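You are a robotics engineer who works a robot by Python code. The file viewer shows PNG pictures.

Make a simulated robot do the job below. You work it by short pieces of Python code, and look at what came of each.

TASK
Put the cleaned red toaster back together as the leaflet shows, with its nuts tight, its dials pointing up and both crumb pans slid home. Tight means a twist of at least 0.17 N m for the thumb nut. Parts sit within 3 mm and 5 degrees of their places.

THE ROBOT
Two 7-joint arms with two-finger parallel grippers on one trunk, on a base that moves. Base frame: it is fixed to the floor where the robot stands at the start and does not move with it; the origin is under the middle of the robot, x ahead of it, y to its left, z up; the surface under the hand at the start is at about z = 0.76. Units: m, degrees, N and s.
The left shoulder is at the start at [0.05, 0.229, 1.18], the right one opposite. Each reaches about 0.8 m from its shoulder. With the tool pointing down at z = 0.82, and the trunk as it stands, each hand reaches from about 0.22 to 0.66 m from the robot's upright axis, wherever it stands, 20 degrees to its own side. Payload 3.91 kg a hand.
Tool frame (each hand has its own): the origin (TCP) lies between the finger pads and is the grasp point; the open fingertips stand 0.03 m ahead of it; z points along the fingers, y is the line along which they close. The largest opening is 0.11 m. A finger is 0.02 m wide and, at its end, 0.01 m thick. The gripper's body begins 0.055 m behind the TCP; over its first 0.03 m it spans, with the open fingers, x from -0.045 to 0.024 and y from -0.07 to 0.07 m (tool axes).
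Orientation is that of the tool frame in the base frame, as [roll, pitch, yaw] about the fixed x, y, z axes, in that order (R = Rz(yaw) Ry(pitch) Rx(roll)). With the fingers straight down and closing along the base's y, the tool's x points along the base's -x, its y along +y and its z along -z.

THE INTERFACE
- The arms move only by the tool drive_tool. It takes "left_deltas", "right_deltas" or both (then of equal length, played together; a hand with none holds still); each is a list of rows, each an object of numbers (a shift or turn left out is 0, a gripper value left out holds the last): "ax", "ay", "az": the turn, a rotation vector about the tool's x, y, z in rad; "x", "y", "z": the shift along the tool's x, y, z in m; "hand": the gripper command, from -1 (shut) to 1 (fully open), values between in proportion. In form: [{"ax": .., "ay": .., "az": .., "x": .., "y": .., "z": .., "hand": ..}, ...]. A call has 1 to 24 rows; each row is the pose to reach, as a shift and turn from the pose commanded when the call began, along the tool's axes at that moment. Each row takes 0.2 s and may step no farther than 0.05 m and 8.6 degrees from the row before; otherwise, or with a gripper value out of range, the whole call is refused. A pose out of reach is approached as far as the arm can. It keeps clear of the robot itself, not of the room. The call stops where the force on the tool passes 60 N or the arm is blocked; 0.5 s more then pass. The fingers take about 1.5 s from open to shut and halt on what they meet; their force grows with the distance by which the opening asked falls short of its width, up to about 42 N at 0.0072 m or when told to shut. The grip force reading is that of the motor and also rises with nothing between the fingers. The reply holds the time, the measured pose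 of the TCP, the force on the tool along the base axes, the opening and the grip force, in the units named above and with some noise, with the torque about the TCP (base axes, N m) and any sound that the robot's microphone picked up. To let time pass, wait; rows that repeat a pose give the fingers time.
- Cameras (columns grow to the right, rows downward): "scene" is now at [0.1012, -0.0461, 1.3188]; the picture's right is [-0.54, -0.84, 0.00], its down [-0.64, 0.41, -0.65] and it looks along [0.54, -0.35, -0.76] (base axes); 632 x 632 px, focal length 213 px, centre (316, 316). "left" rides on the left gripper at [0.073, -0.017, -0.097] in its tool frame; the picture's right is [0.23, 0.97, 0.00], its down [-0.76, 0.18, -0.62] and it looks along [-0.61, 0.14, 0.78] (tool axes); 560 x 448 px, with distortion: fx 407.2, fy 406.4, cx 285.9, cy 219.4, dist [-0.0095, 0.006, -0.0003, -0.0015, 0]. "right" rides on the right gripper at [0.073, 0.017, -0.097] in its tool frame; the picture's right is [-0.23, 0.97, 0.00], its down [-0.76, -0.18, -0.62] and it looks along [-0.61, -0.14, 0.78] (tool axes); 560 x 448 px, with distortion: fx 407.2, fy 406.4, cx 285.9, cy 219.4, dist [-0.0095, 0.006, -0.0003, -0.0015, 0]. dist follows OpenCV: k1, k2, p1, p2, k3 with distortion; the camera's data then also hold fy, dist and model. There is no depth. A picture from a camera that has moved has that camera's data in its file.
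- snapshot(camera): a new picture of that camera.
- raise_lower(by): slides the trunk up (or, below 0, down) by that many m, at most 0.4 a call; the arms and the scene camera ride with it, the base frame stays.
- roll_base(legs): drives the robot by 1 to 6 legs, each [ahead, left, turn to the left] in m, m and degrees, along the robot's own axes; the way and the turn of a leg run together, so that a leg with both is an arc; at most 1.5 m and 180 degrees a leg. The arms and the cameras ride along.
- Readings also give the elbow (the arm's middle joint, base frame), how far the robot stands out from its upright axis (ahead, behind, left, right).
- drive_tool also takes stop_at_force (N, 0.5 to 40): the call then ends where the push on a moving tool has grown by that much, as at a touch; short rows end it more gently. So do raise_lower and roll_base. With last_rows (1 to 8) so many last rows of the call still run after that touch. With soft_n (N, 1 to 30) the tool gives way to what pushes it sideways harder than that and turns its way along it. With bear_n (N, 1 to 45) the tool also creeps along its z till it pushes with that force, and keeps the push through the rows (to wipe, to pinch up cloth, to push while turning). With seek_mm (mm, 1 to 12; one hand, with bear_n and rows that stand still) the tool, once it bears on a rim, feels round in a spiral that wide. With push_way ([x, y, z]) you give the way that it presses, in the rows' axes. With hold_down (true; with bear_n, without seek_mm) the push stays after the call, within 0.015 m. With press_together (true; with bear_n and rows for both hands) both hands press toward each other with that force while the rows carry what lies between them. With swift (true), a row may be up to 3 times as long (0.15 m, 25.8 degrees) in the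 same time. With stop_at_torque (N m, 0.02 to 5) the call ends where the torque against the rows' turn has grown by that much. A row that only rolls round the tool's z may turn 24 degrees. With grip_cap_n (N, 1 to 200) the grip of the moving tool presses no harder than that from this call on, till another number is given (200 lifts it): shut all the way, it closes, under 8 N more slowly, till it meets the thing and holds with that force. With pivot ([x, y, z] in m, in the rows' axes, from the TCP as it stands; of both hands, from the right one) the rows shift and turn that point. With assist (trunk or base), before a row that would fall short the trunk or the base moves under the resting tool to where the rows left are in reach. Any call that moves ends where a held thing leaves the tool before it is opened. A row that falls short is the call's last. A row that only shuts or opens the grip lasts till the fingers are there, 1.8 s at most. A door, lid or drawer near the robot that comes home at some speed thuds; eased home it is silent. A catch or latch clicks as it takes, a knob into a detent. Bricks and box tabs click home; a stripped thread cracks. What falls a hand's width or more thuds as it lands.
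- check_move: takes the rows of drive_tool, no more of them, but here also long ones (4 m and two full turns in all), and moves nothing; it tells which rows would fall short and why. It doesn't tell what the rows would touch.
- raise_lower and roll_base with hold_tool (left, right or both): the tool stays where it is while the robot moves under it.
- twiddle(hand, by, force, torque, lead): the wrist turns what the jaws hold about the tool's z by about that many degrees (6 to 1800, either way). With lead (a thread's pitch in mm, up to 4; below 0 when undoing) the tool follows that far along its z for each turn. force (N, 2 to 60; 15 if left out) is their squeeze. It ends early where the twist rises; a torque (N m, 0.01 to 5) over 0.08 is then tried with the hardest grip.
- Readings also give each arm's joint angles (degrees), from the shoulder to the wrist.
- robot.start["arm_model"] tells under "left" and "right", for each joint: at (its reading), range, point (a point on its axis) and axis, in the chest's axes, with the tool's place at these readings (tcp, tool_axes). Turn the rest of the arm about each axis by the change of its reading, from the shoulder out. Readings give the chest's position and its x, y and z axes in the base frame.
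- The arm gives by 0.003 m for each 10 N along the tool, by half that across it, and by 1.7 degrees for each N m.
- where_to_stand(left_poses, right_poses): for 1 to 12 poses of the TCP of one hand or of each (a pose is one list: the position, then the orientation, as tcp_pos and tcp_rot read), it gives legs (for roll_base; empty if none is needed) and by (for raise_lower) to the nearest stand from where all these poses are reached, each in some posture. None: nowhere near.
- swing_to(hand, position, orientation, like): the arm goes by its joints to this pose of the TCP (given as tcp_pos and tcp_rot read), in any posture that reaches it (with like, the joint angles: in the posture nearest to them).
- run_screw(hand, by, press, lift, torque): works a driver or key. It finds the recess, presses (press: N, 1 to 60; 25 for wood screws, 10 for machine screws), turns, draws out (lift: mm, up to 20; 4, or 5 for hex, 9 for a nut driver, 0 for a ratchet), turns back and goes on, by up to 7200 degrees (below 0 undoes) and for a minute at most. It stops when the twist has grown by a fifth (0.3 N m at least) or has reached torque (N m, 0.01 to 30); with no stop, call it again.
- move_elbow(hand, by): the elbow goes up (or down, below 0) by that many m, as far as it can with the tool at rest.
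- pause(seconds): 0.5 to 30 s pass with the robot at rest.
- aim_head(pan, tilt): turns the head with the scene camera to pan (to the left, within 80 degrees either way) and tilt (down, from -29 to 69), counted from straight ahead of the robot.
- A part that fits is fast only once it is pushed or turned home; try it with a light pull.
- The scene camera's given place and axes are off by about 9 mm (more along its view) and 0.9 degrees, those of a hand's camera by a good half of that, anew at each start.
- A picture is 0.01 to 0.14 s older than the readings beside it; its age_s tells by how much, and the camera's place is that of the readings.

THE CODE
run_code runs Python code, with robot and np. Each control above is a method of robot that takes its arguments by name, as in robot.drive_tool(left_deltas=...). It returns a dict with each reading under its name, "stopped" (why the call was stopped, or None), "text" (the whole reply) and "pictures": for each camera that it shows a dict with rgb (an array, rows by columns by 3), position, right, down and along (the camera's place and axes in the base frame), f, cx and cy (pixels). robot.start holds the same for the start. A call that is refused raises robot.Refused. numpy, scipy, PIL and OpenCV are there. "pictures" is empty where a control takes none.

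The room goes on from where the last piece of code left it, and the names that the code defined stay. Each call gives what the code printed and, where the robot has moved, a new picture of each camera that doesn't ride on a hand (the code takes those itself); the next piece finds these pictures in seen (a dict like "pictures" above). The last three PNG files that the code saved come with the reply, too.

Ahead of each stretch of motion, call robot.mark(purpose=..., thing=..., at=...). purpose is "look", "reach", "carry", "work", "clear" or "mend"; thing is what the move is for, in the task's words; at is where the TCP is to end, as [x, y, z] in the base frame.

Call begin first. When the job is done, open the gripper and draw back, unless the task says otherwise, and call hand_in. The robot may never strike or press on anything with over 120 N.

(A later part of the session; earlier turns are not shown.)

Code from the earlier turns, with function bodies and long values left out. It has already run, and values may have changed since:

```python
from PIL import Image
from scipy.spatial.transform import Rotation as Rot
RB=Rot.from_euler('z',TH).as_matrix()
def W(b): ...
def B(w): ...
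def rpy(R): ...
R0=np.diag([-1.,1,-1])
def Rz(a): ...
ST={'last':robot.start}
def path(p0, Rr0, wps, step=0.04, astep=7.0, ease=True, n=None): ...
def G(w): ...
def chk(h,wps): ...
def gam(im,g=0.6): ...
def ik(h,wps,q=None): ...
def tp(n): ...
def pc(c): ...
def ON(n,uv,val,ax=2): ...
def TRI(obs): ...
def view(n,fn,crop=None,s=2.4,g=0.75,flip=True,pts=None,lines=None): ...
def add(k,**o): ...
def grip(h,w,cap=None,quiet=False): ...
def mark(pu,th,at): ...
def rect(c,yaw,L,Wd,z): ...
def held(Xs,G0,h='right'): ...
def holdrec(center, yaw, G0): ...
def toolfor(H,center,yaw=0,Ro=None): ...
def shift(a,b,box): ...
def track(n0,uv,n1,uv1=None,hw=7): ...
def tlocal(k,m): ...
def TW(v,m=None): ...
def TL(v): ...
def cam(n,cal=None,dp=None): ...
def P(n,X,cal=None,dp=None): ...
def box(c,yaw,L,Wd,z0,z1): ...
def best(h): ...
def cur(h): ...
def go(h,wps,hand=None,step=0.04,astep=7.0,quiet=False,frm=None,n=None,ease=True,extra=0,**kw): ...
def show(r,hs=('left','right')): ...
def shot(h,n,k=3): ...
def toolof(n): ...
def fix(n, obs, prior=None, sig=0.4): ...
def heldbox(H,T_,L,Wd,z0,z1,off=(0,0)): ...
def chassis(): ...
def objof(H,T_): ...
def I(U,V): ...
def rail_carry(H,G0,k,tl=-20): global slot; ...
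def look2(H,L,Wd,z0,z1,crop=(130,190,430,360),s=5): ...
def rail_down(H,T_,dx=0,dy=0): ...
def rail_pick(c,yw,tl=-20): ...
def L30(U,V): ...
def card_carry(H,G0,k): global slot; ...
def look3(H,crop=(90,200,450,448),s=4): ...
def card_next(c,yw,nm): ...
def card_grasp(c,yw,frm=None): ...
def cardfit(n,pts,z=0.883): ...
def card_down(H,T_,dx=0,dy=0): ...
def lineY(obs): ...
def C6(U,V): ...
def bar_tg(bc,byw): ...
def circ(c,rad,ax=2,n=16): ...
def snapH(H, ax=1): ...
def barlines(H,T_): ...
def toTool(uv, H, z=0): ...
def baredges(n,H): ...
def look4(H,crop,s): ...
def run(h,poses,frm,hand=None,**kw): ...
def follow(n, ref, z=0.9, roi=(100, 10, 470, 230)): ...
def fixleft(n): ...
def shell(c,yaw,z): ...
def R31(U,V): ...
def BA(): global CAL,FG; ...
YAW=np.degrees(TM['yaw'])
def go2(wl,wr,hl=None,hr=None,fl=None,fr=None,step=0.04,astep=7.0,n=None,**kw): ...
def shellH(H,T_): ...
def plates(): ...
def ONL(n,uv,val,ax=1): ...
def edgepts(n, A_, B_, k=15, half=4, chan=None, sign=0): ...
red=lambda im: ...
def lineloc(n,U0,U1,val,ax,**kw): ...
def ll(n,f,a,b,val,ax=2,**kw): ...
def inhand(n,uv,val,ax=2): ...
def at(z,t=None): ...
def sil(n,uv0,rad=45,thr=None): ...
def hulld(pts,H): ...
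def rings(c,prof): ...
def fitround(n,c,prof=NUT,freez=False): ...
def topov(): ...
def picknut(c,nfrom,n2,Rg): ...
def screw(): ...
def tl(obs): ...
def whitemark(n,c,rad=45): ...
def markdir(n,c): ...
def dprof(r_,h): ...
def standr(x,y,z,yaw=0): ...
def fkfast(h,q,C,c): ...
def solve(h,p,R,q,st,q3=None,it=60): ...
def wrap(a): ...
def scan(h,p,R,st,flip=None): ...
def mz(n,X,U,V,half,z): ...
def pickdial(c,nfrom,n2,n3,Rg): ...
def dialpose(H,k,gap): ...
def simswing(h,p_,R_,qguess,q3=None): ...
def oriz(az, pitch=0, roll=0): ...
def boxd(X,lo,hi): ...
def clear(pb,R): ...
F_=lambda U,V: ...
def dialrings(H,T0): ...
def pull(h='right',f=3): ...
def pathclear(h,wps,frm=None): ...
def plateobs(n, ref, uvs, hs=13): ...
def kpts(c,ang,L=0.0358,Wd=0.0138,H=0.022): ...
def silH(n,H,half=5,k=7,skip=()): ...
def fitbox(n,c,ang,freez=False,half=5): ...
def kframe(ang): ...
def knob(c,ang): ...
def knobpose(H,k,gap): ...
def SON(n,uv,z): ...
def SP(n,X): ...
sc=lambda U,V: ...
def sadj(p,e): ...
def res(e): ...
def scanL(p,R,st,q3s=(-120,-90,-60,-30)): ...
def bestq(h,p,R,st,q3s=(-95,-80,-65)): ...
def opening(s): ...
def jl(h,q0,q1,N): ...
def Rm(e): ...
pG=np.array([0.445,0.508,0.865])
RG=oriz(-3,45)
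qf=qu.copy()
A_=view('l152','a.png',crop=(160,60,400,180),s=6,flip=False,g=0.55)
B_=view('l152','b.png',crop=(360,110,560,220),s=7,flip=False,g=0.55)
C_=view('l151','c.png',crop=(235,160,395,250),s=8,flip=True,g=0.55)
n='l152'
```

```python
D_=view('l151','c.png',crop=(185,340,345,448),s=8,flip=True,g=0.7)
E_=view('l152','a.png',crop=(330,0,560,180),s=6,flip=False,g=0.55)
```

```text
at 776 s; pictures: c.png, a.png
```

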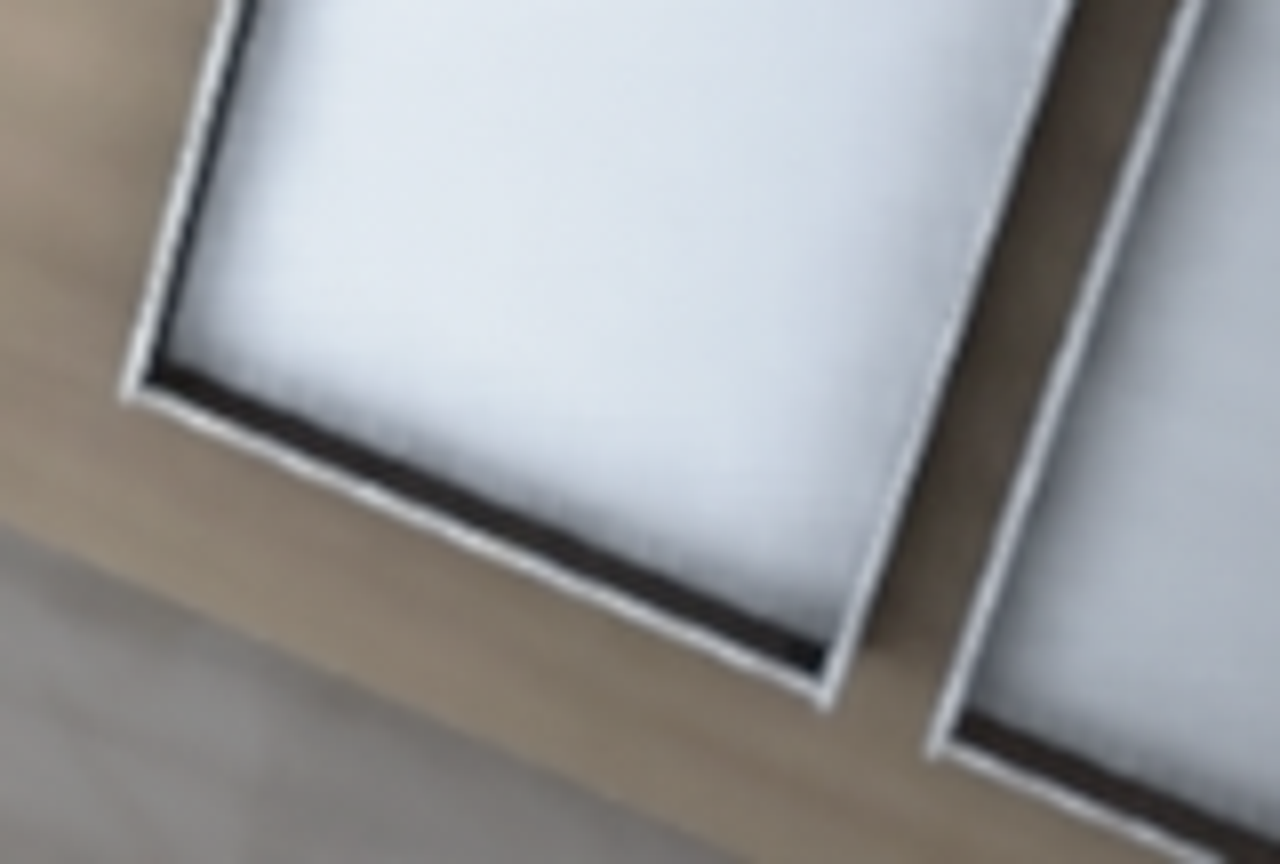

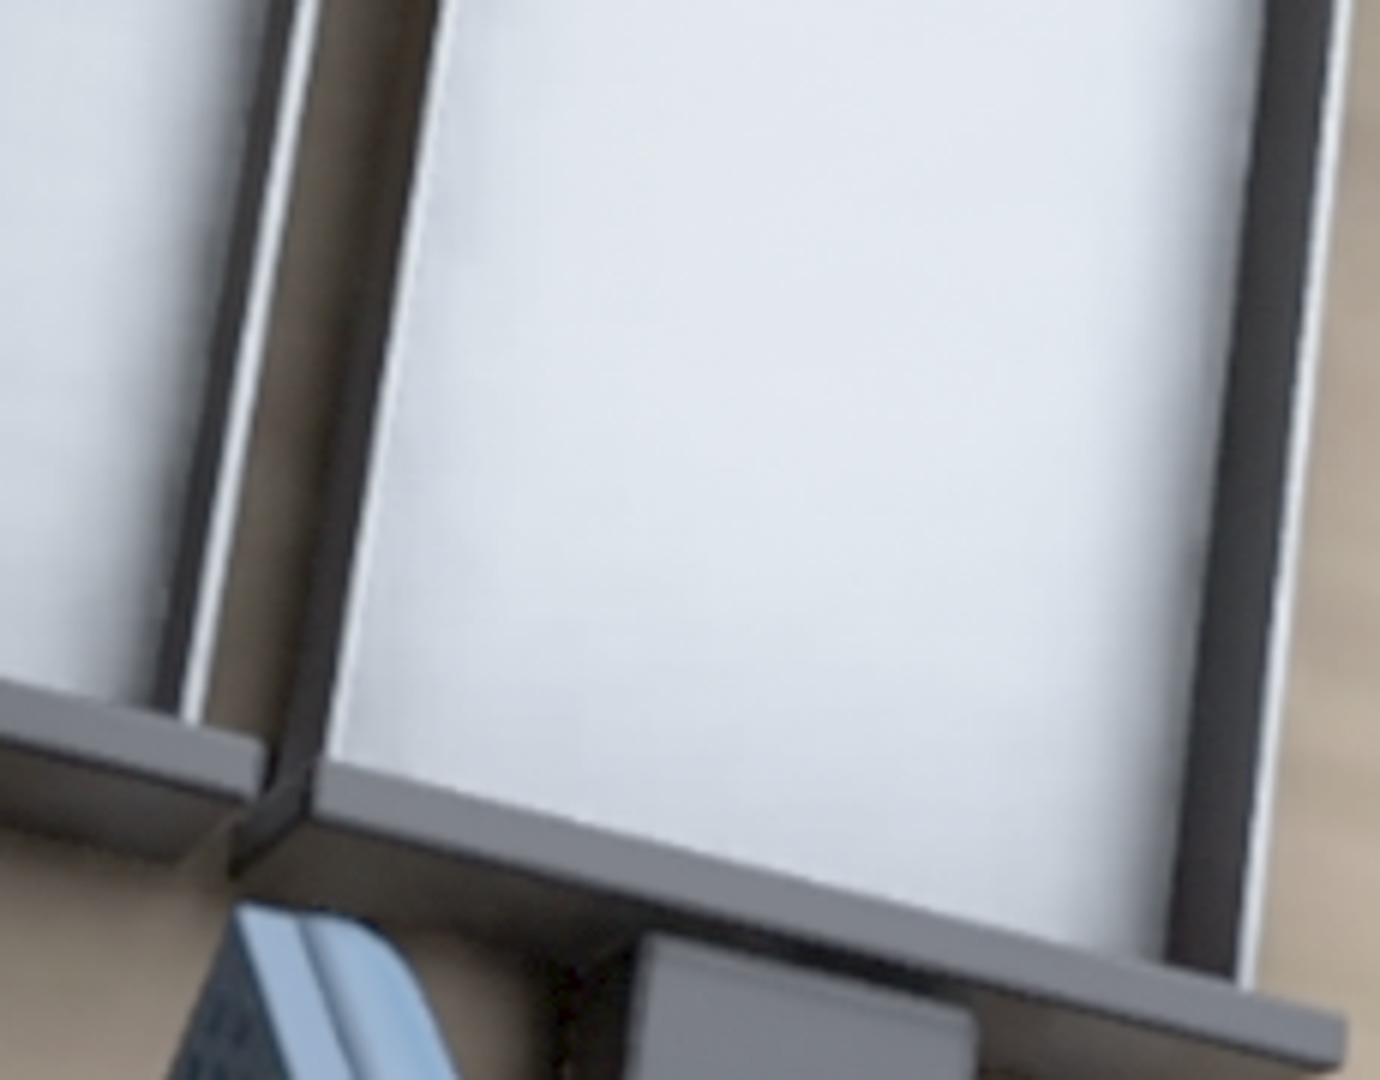

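```python
def ln(n,a,b,z,**k):
    X=np.array([ON(n,uv,z) for uv in edgepts(n,a,b,**k)]); c=np.polyfit(X[:,0]-0.54,X[:,1],1); return round(c[1],4),round(np.degrees(np.arctan(c[0])),2)
for z in (0.779,0.781,0.783,0.785):
    print(z)
    print(' p1 R outer',ln('l152',E_(1256,970),E_(1352,20),z,half=1.5),ln('l151',C_(122,290),D_(122,380),z,half=1.5))
    print(' p1 L outer',ln('l152',E_(326,740),E_(440,20),z,half=1.5),ln('l151',C_(966,565),D_(840,680),z,half=1.5))
    print(' p2 R outer',ln('l152',E_(205,700),E_(320,20),z,half=1.5),ln('l151',C_(1072,600),D_(932,730),z,half=1.5))
    print(' p2 L outer',ln('l152',np.array([446,178])/2.4,np.array([480,10])/2.4,z,half=2))
    print(' far',ON('l151',D_(118,400),z),ON('l151',D_(830,712),z),ON('l151',D_(924,755),z))
```

```text
0.779
 p1 R outer (np.float64(0.3524), np.float64(-3.85)) (np.float64(0.3514), np.float64(-4.01))
 p1 L outer (np.float64(0.4452), np.float64(-3.83)) (np.float64(0.4447), np.float64(-3.95))
 p2 R outer (np.float64(0.4571), np.float64(-4.01)) (np.float64(0.4563), np.float64(-4.01))
 p2 L outer (np.float64(0.5498), np.float64(-3.76))
 far [0.7023 0.34   0.779 ] [0.7085 0.4329 0.779 ] [0.7095 0.4446 0.779 ]
0.781
 p1 R outer (np.float64(0.3541), np.float64(-3.85)) (np.float64(0.3519), np.float64(-4.01))
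 p1 L outer (np.float64(0.4459), np.float64(-3.83)) (np.float64(0.4447), np.float64(-3.95))
 p2 R outer (np.float64(0.4577), np.float64(-4.01)) (np.float64(0.4562), np.float64(-4.01))
 p2 L outer (np.float64(0.5495), np.float64(-3.76))
 far [0.7007 0.3407 0.781 ] [0.7069 0.433  0.781 ] [0.7079 0.4446 0.781 ]
0.783
 p1 R outer (np.float64(0.3558), np.float64(-3.85)) (np.float64(0.3525), np.float64(-4.01))
 p1 L outer (np.float64(0.4466), np.float64(-3.83)) (np.float64(0.4447), np.float64(-3.95))
 p2 R outer (np.float64(0.4583), np.float64(-4.01)) (np.float64(0.4562), np.float64(-4.01))
 p2 L outer (np.float64(0.5491), np.float64(-3.76))
 far [0.6992 0.3414 0.783 ] [0.7053 0.4332 0.783 ] [0.7063 0.4447 0.783 ]
0.785
 p1 R outer (np.float64(0.3575), np.float64(-3.85)) (np.float64(0.3531), np.float64(-4.01))
 p1 L outer (np.float64(0.4474), np.float64(-3.83)) (np.float64(0.4447), np.float64(-3.95))
 p2 R outer (np.float64(0.4589), np.float64(-4.01)) (np.float64(0.4561), np.float64(-4.01))
 p2 L outer (np.float64(0.5488), np.float64(-3.76))
 far [0.6976 0.3421 0.785 ] [0.7037 0.4333 0.785 ] [0.7047 0.4448 0.785 ]
at 776 s; pictures: none, as the robot has not moved
```

```python
RG2=oriz(-3.85,45); pg2=np.array([0.4750,0.5080,0.7998])
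mark('reach','crumb pan',pg2)
r=go('left',[(pg2+[-0.004,0,0.010],RG2)],hand=G(0.044),step=0.012,quiet=True)
r=go('left',[(pg2,RG2)],frm=(pg2+[-0.004,0,0.010],RG2),n=3,stop_at_force=4)
shot('left','l153'); A_=view('l153','a.png',flip=False,g=0.6)
```

```text
left B [0.4741 0.5069 0.7998] rot [ -0.45  44.82 175.75] F [-0.1 -0.9  0.3] M [-0.01 -0.    0.01] w 0.044 gf 0.1 q [49, 68, -78, 77, 66, -18, -162]
at 779 s; pictures: scene, a.png
```

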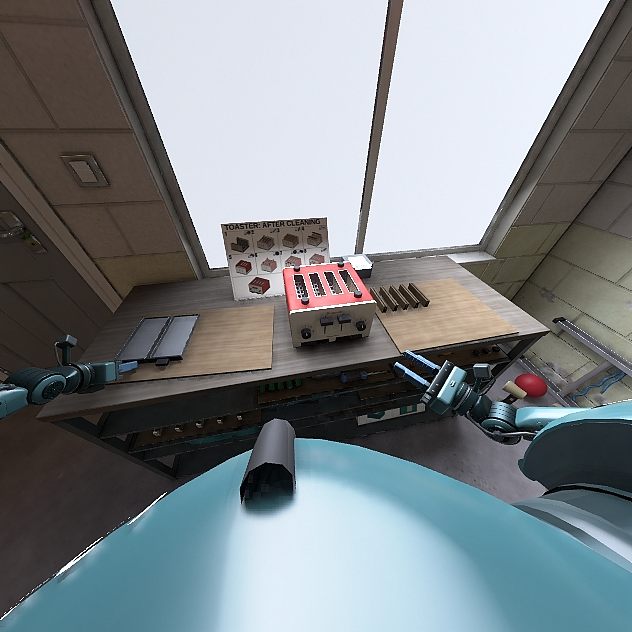

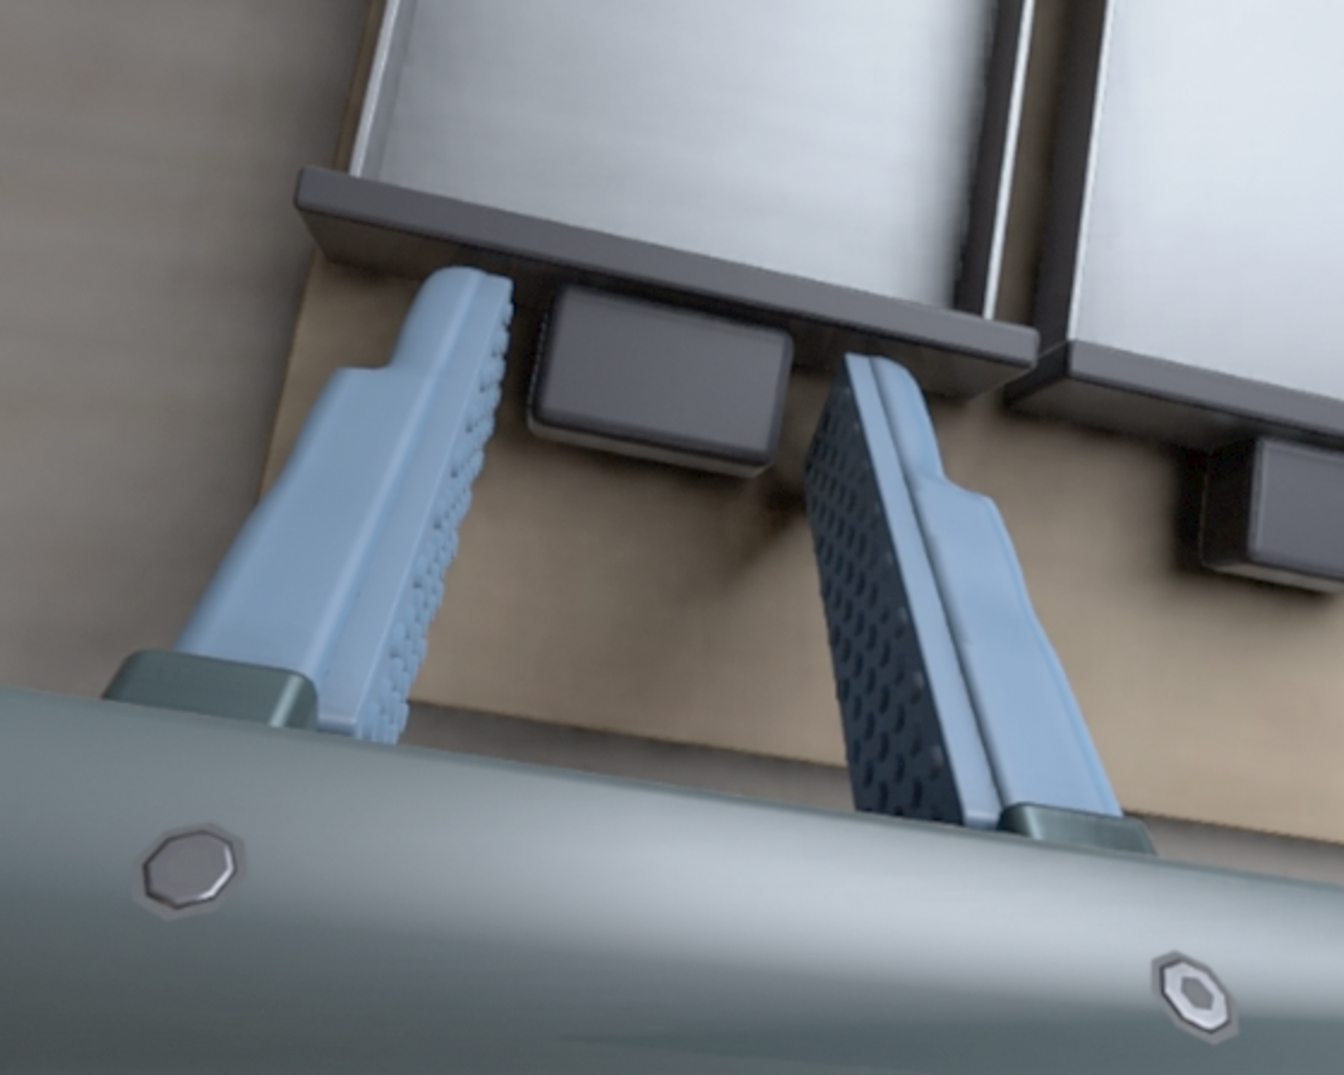

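```python
r=grip('left',0)
shot('left','l154'); A_=view('l154','a.png',flip=False,g=0.6)
GP2=cur('left')
wps=[(GP2[0]+[-0.01,0,0.045],GP2[1]),((0.36,0.36,0.85),oriz(-2,45)),((0.245,0.10,0.84),oriz(0,45)),((0.235,-0.068,0.806),oriz(0.92,45)),((0.448,-0.0645,0.803),oriz(0.92,45))]
chk('left',wps); print(ik('left',wps[:2]),ik('left',wps[:3]),ik('left',wps[:4]),ik('left',wps)); print(cur('right')[0], ST['last']['text'])
```

```text
left B [0.4741 0.507  0.7997] rot [ -0.46  44.83 175.73] F [ 0.7 -0.2 -0.1] M [0.01 0.   0.01] w 0.0329 gf 41.8 q [49, 68, -78, 77, 66, -18, -162]
every row is in reach
[  37.   78.  -71.  123.   15.  -44. -106.] [  29.   30.  -83.  132.  -13. -101.  -98.] [  27.   -2.  -88.  101.  -18. -103.  -95.] [  44.   -6.  -72.   70.   -3.  -76. -106.]
[ 0.2866 -0.2677  0.8737] clock: 779.8
left_tcp_pos: [0.6316, 0.289, 0.7999]
left_tcp_rot: [-179.6, -44.8, -26.6]
left_force: [0.6, -0.5, -0.1]
left_mean force: [-0.5, 0.43, 0.1]
left_moment: [0.01, 0.0, 0.01]
left_grip_width: 0.0329
left_finger_force: 41.8
left_joint angles: [49.4, 68.3, -78.0, 77.0, 66.1, -17.5, -161.8]
left_elbow: [0.2783, 0.4703, 1.0821]
right_tcp_pos: [0.164, -0.3569, 0.8735]
right_tcp_rot: [78.4, -89.7, 114.5]
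right_force: [-0.3, -0.2, 0.0]
right_mean force: [-0.18, 0.06, 0.19]
right_moment: [-0.01, 0.01, 0.02]
right_grip_width: 0.0424
right_finger_force: 0.0
right_joint angles: [23.4, 82.5, -83.7, 111.2, -115.2, -50.4, -10.1]
right_elbow: [-0.1942, -0.4603, 1.1099]
left joints allow a turn about the tool's z of: [150.0, -360.0]
trunk travel left (down, up): [-0.381, 0.122]
robot x, y, heading: [-0.0605, 0.0581, -22.9]
stands out: [0.579, 0.295, 0.568, 0.594]
chest position: [-0.0606, 0.0582, 1.1646]
chest axes: [[0.9222, -0.3866, 0.0], [0.3866, 0.9222, 0.0], [0.0, 0.0, 1.0]]
head pan, tilt: [-9.9, 42.1]
at 780 s; pictures: scene, a.png
```

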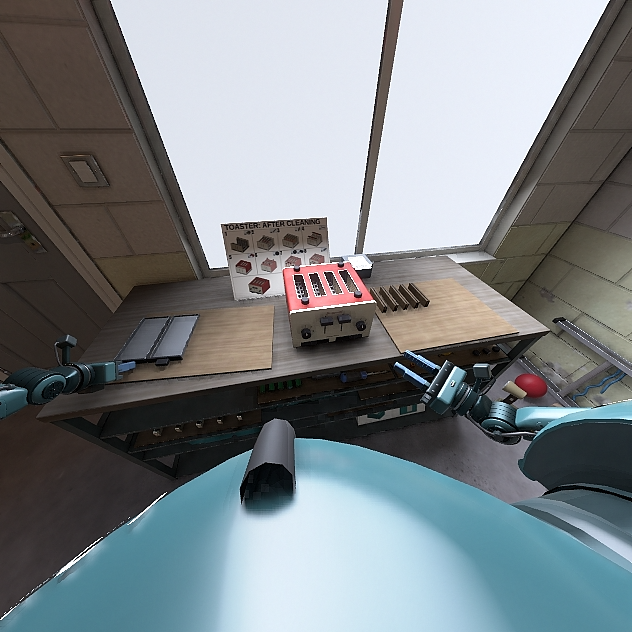

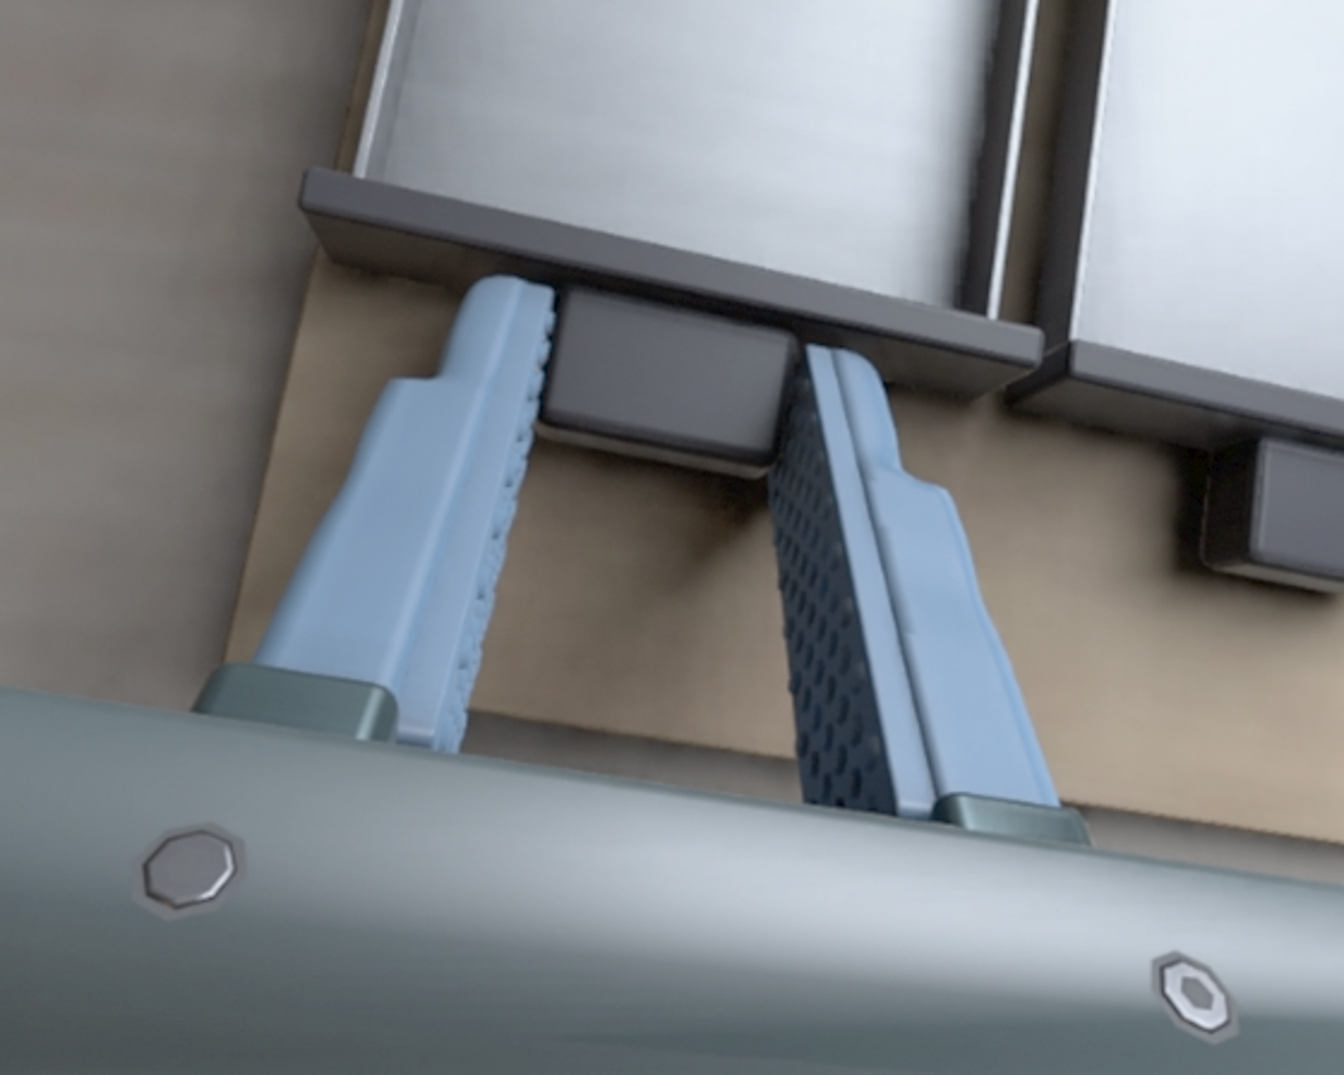

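```python
mark('carry','crumb pan',(0.448,-0.0645,0.803))
r=go('left',[(GP2[0]+[-0.012,0,0.045],GP2[1])],n=6)
shot('left','l155'); A_=view('l155','a.png',flip=False,g=0.6)
def rimuv(n):
    a=edgepts(n,np.array([356,165])/2.4,np.array([388,10])/2.4,half=3,sign=0); b=edgepts(n,np.array([1003,305])/2.4,np.array([1038,10])/2.4,half=1.5)
    c=edgepts(n,np.array([420,193])/2.4,np.array([930,303])/2.4,half=3)
    return np.polyfit(a[:,1]-70,a[:,0],1),np.polyfit(b[:,1]-120,b[:,0],1),np.polyfit(c[:,0]-280,c[:,1],1)
print(rimuv('l154'));print(rimuv('l155'))
sp=robot.snapshot(camera='scene')['pictures']['scene']; Image.fromarray(sp['rgb']).crop((40,280,240,410)).resize((1400,910),Image.BICUBIC).save('s.png')
```

```text
left B [0.4629 0.5064 0.8446] rot [ -0.44  44.69 175.72] F [-0.8  0.3 -0.2] M [-0.01  0.06  0.05] w 0.0329 gf 41.3 q [52, 74, -76, 86, 65, -22, -159]
(array([ -0.2226, 147.8263]), array([ -0.121 , 417.7616]), array([  0.2232, 102.9997]))
(array([ -0.2214, 147.8799]), array([ -0.125 , 417.7174]), array([  0.2232, 102.986 ]))
at 781 s; pictures: scene, a.png, s.png
```

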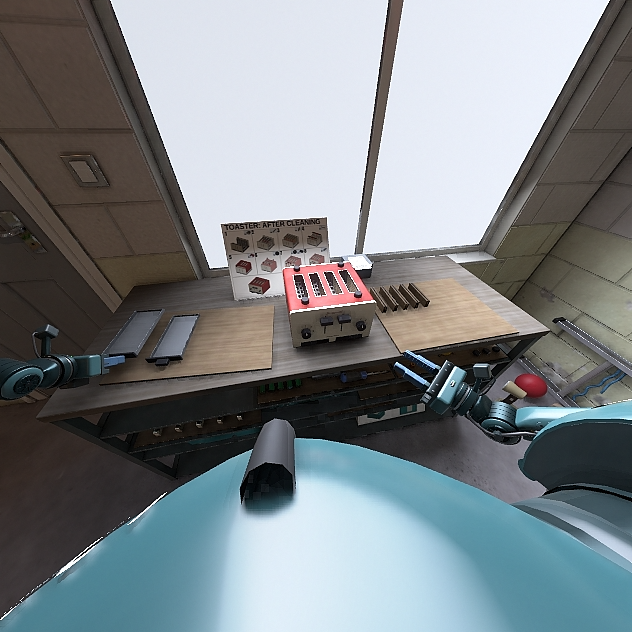

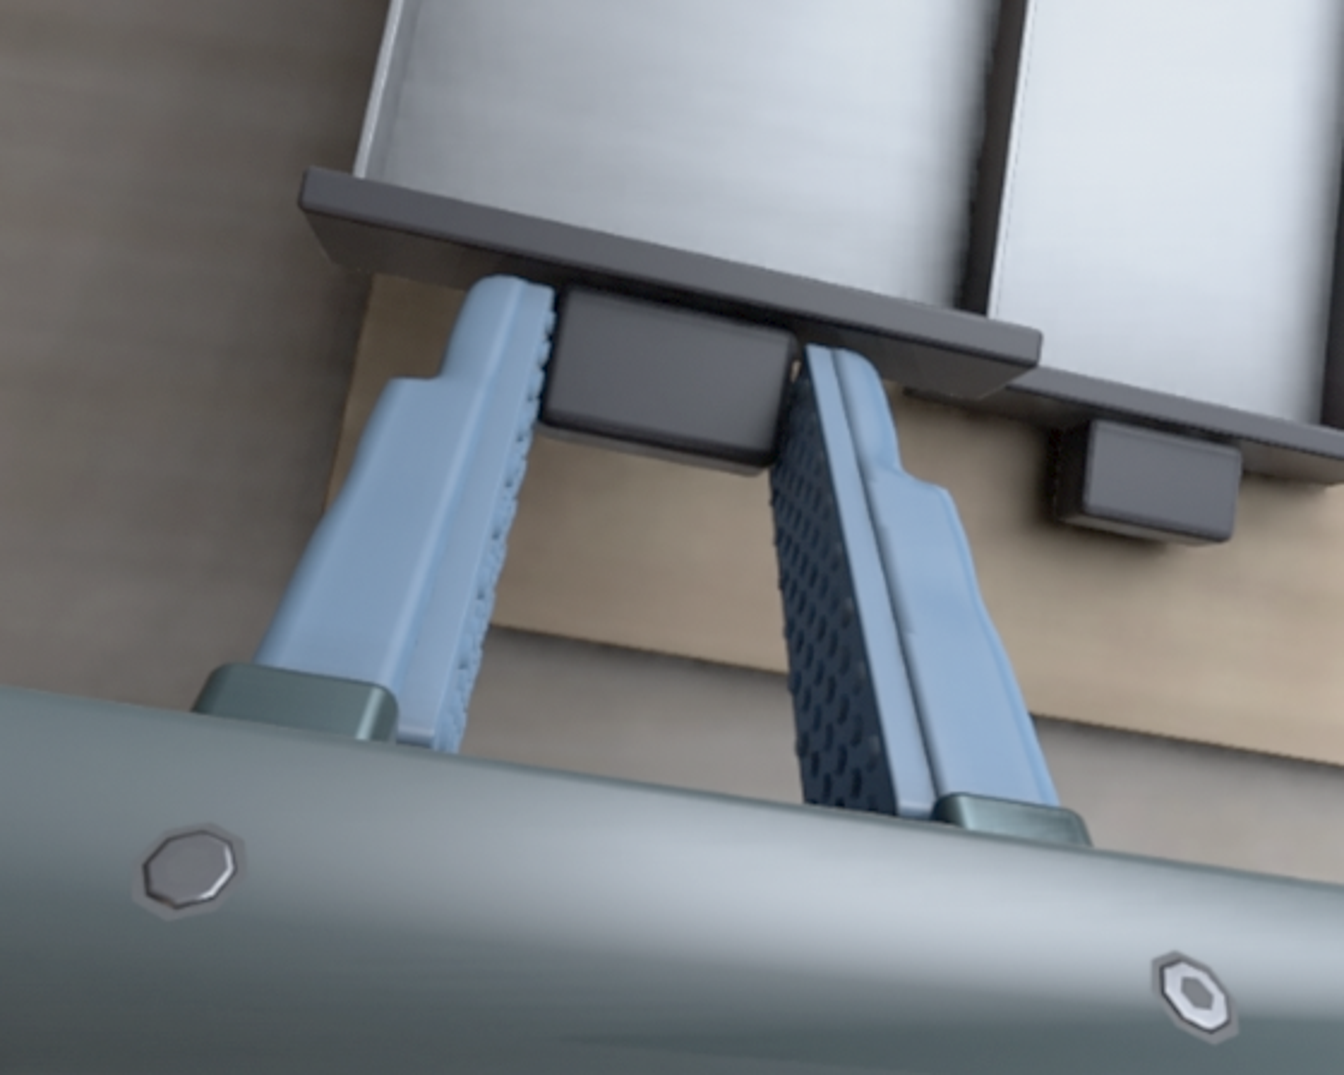

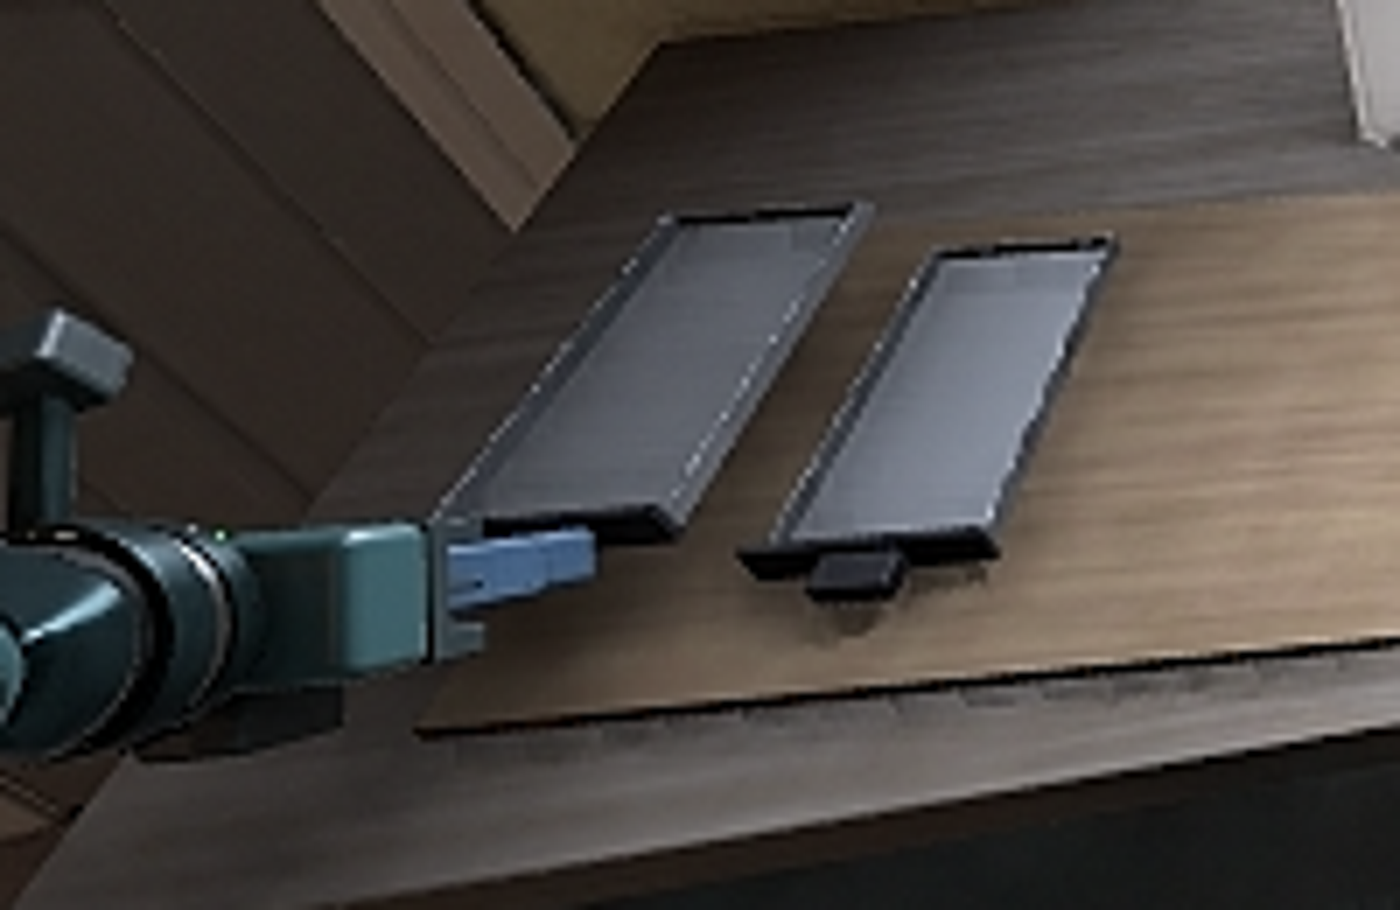

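```python
def panrec(n,G0,zr=0.781):
    # pan frame: origin at the middle of the lip's front face, at the pan's underside
    a=np.array([ON(n,uv,zr) for uv in edgepts(n,np.array([353,165])/2.4,np.array([386,10])/2.4,half=3,sign=1)])
    b=np.array([ON(n,uv,zr) for uv in edgepts(n,np.array([1003,305])/2.4,np.array([1038,10])/2.4,half=2.5,sign=-1)])
    c=np.array([ON(n,uv,0.787) for uv in edgepts(n,np.array([420,193])/2.4,np.array([930,303])/2.4,half=3)])
    T=toolof(n); x0=T[0][0]+0.031
    ca=np.polyfit(a[:,0]-x0,a[:,1],1); cb=np.polyfit(b[:,0]-x0,b[:,1],1); cc=np.polyfit(c[:,1]-c[:,1].mean(),c[:,0],1)
    print('rims',ca[1],cb[1],'width',ca[1]-cb[1],'yaw',np.degrees([ca[0],cb[0],-cc[0]]),'lip back',c.mean(0),'tool',tp(n)[0],T[0])
    yaw=np.degrees((ca[0]+cb[0]-cc[0])/3); y=(ca[1]+cb[1])/2; x=cc[1]+cc[0]*(y-c[:,1].mean())-0.005
    return holdrec((x,y,0.769),yaw,T),(x,y,yaw)
HP2,pp_=panrec('l154',GP2); print(pp_,HP2)
def pantool(H,s,d,dz=0.003,dy=0,pitch=0):
    # d = how far the far end is inside the plate's face
    c=TW([-0.128-0.205+d,s*0.0578+dy,0.7718+dz]); return toolfor(H,c,Ro=Rz(YAW)@Rot.from_euler('y',pitch,degrees=True).as_matrix())
S2=pantool(HP2,1,-0.02); print(S2[0],np.round(rpy(RB.T@S2[1]@R0.T),2))
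def panpts(H,T_):
    c,Ro=objof(H,T_); return np.array([c+Ro@np.array([x,y,z]) for x in(0,0.1,0.205) for y in(-0.05,0.05) for z in (0,0.012)])
wps=[((0.35,0.385,0.848),oriz(-2.5,45)),((0.245,0.19,0.838),oriz(-0.5,45)),((0.218,0.04,0.818),S2[1]),(S2[0]+[-0.003,0.02,0.002],S2[1]),S2]
p0,Rs=best('left')
for p_,R_ in path(p0,Rs,[(W(w[0]),w[1]) for w in wps],0.04,7,True,22):
    X=panpts(HP2,(B(p_),R_)); L_=np.array([TL(x) for x in X]); print(B(p_),'toaster',round(boxd(L_,np.array([-0.128,-0.131,0.7]),np.array([0.128,0.131,0.937])).min(),3),'dials',round(boxd(L_,np.array([-0.153,-0.131,0.82]),np.array([0.128,0.131,0.937])).min(),3),'zmin',round(X[:,2].min(),3))
chk('left',wps);
```

```text
rims 0.5509871341218137 0.45930053796936776 width 0.0916865961524459 yaw [-3.844  -3.7295 -3.737 ] lip back [0.5105 0.5069 0.787 ] tool [0.4735 0.507  0.7995] [0.4741 0.507  0.7997]
(np.float64(0.505397625633065), np.float64(0.5051438360455907), np.float64(-3.770185280383899)) (array([ 0.0006, -0.0001,  0.0439]), array([[ 0.7092, -0.0061,  0.705 ],
       [-0.003 , -1.    , -0.0057],
       [ 0.705 ,  0.002 , -0.7092]]))
[ 0.2256 -0.0683  0.8055] [  -0.46   44.83 -179.57]
[0.4513 0.4939 0.845 ] toaster 0.417 dials 0.417 zmin 0.814
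[0.4302 0.4713 0.8456] toaster 0.395 dials 0.395 zmin 0.815
[0.4091 0.4486 0.8462] toaster 0.374 dials 0.374 zmin 0.815
[0.388  0.4259 0.8469] toaster 0.353 dials 0.353 zmin 0.816
[0.3669 0.4032 0.8475] toaster 0.332 dials 0.332 zmin 0.817
[0.3471 0.3796 0.8477] toaster 0.309 dials 0.309 zmin 0.817
[0.3324 0.3524 0.8463] toaster 0.284 dials 0.284 zmin 0.815
[0.3178 0.3251 0.8449] toaster 0.258 dials 0.258 zmin 0.814
[0.3031 0.2979 0.8435] toaster 0.232 dials 0.232 zmin 0.813
[0.2884 0.2706 0.8421] toaster 0.206 dials 0.206 zmin 0.811
[0.2737 0.2434 0.8407] toaster 0.18 dials 0.18 zmin 0.81
[0.2591 0.2161 0.8393] toaster 0.154 dials 0.154 zmin 0.808
[0.2448 0.1887 0.8378] toaster 0.128 dials 0.128 zmin 0.807
[0.2393 0.1585 0.8338] toaster 0.099 dials 0.099 zmin 0.803
[0.2339 0.1283 0.8298] toaster 0.071 dials 0.071 zmin 0.799
[0.2284 0.0981 0.8257] toaster 0.044 dials 0.043 zmin 0.795
[0.223  0.0678 0.8217] toaster 0.024 dials 0.021 zmin 0.791
[0.2181 0.0376 0.8177] toaster 0.026 dials 0.021 zmin 0.787
[0.2197 0.0068 0.8141] toaster 0.025 dials 0.025 zmin 0.783
[ 0.2213 -0.0239  0.8104] toaster 0.024 dials 0.028 zmin 0.78
[ 0.2236 -0.0546  0.8069] toaster 0.022 dials 0.032 zmin 0.776
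[ 0.2256 -0.0683  0.8055] toaster 0.02 dials 0.033 zmin 0.775
every row is in reach
at 781 s; pictures: scene
```

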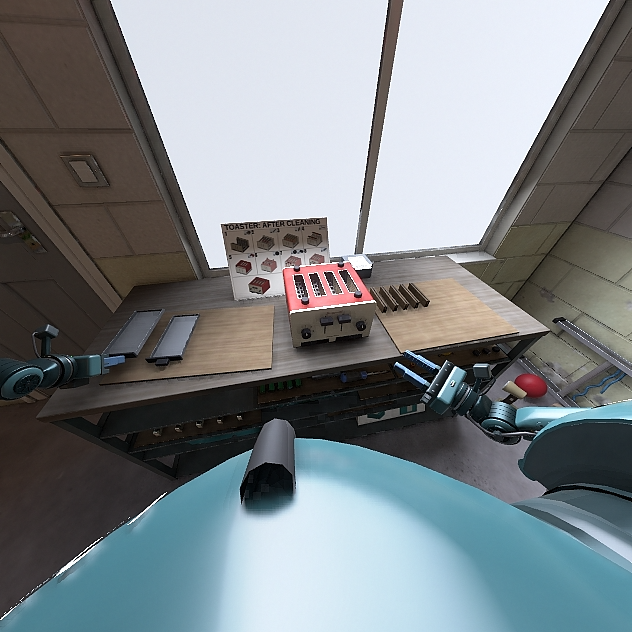

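```python
r=go('left',wps,n=24)
shot('right','r156'); shot('left','l156')
def panlines(H,T_):
    c,Ro=objof(H,T_); f=lambda x,y,z: c+Ro@np.array([x,y,z])
    return [[f(0.005,-0.046,0.012),f(0.205,-0.046,0.012),f(0.205,0.046,0.012),f(0.005,0.046,0.012)],[f(0.005,-0.046,0),f(0.205,-0.046,0),f(0.205,-0.046,0.012)]]
view('r156','a.png',flip=False,g=0.6,lines=opening(1)+panlines(HP2,cur('left')))
view('r156','b.png',flip=False,g=0.6); print(rimuv('l156'))
```

```text
left B [ 0.2241 -0.0687  0.8073] rot [   0.1    44.82 -179.3 ] F [ 0.9  0.8 -1.3] M [0.01 0.09 0.01] w 0.0329 gf 41.8 q [25, -3, -87, 103, -21, -104, -98]
(array([ -0.224 , 147.5829]), array([ -0.1206, 417.8063]), array([  0.2244, 103.1895]))
at 787 s; pictures: scene, a.png, b.png
```

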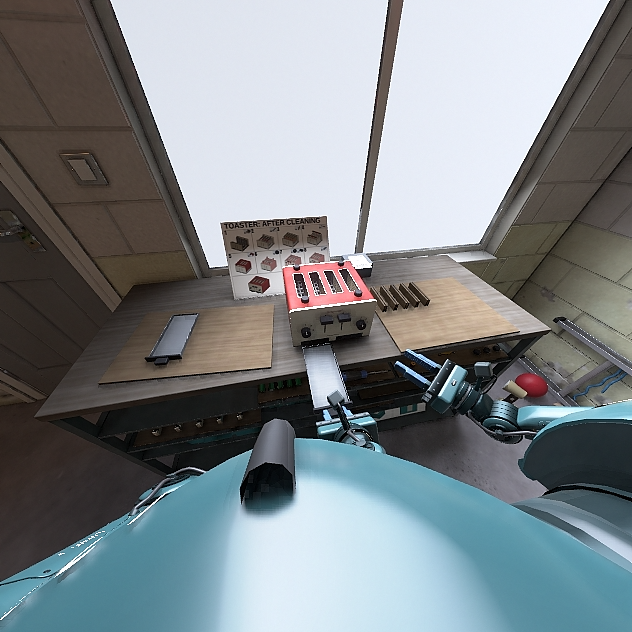

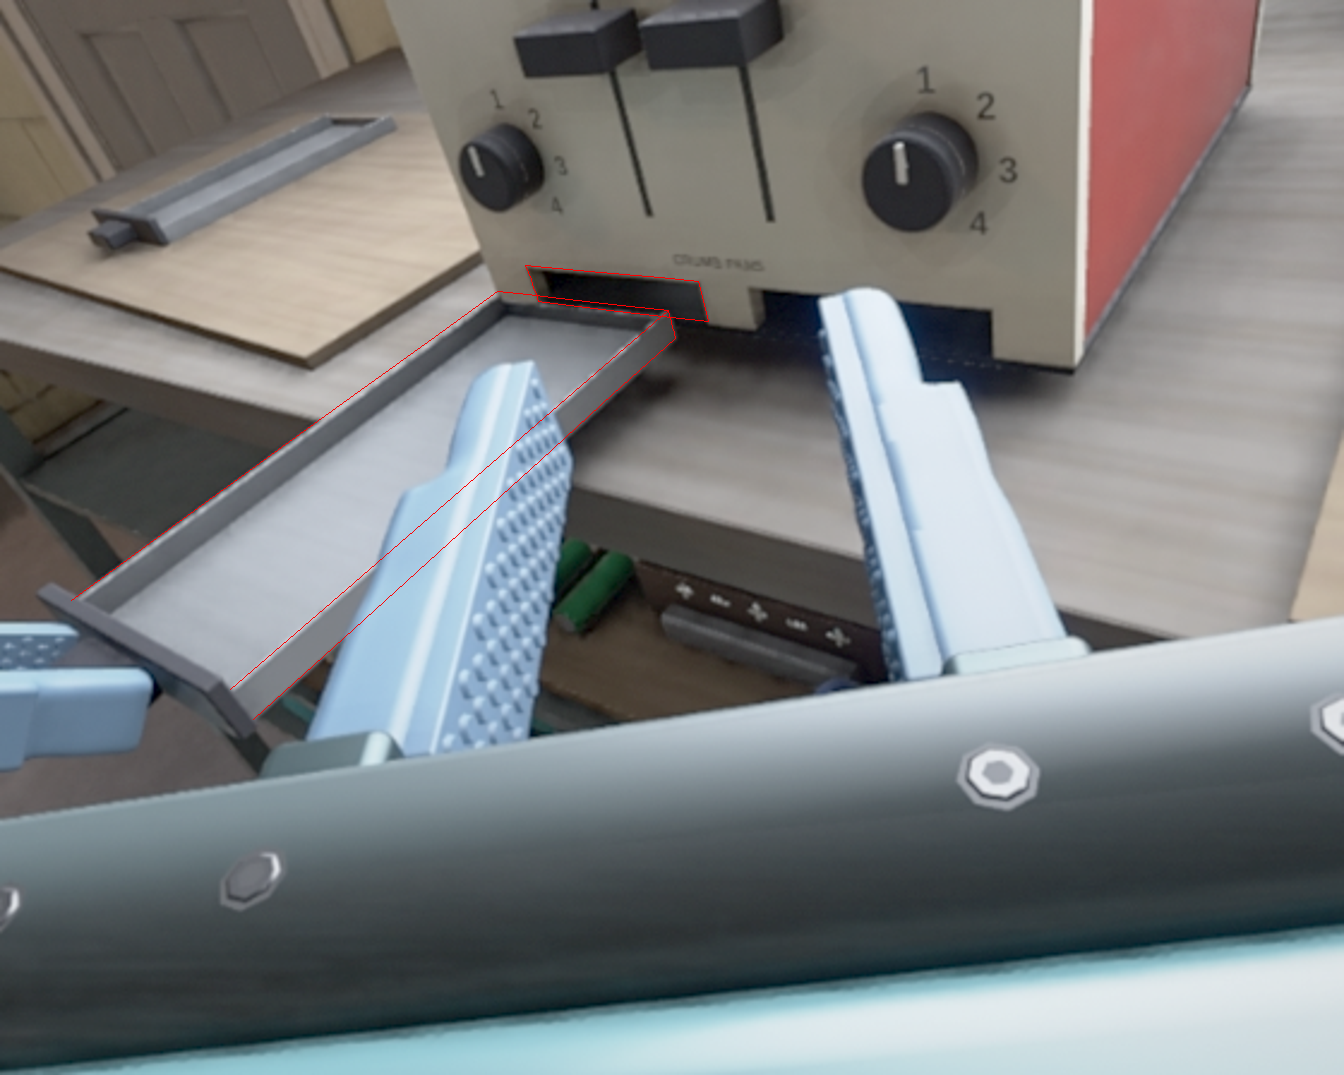

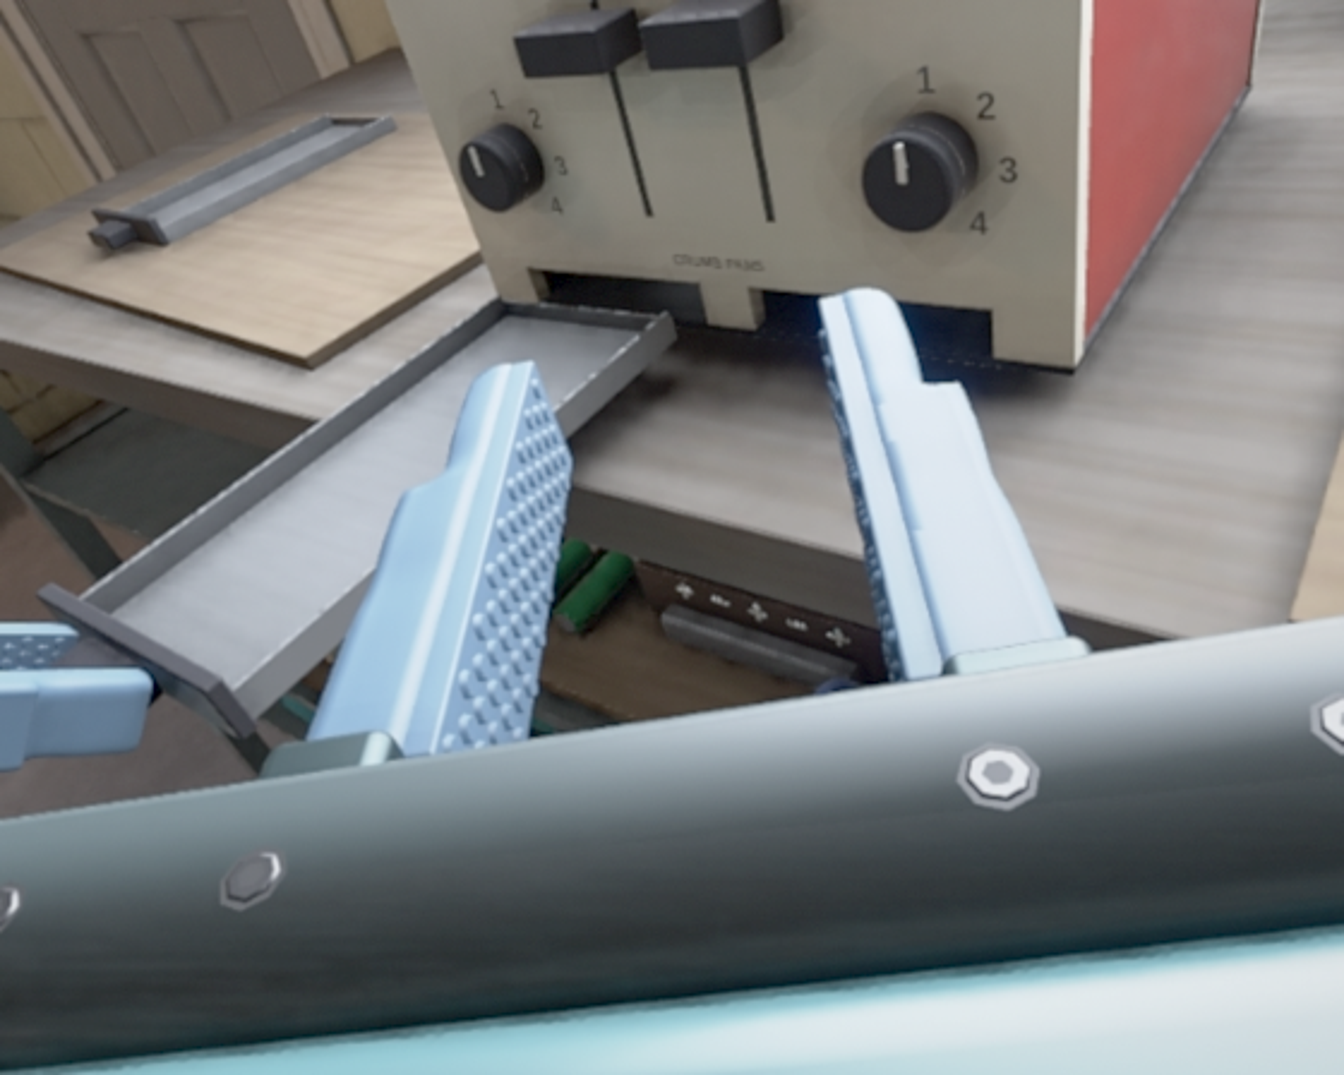

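```python
shot('right','r157',6)
A_=view('r157','a.png',crop=(190,90,330,170),s=10,flip=False,g=0.5)
view('r157','b.png',crop=(190,90,330,170),s=10,flip=False,g=0.5,lines=opening(1)+panlines(HP2,cur('left')))
sc=np.mean([robot.snapshot(camera='scene')['pictures']['scene']['rgb'].astype(float) for i in range(6)],0).astype(np.uint8)
Image.fromarray(gam(sc,0.6)).crop((285,325,375,415)).resize((1260,1260),Image.BICUBIC).save('s.png')
c,Ro=objof(HP2,cur('left')); print(TL(c+Ro@[0.205,0,0]),TL(c),np.round(rpy(Ro),2))
```

```text
[-0.1495  0.0567  0.7766] [-0.3545  0.0572  0.7766] [-0.4   0.01  0.8 ]
at 787 s; pictures: a.png, b.png, s.png
```

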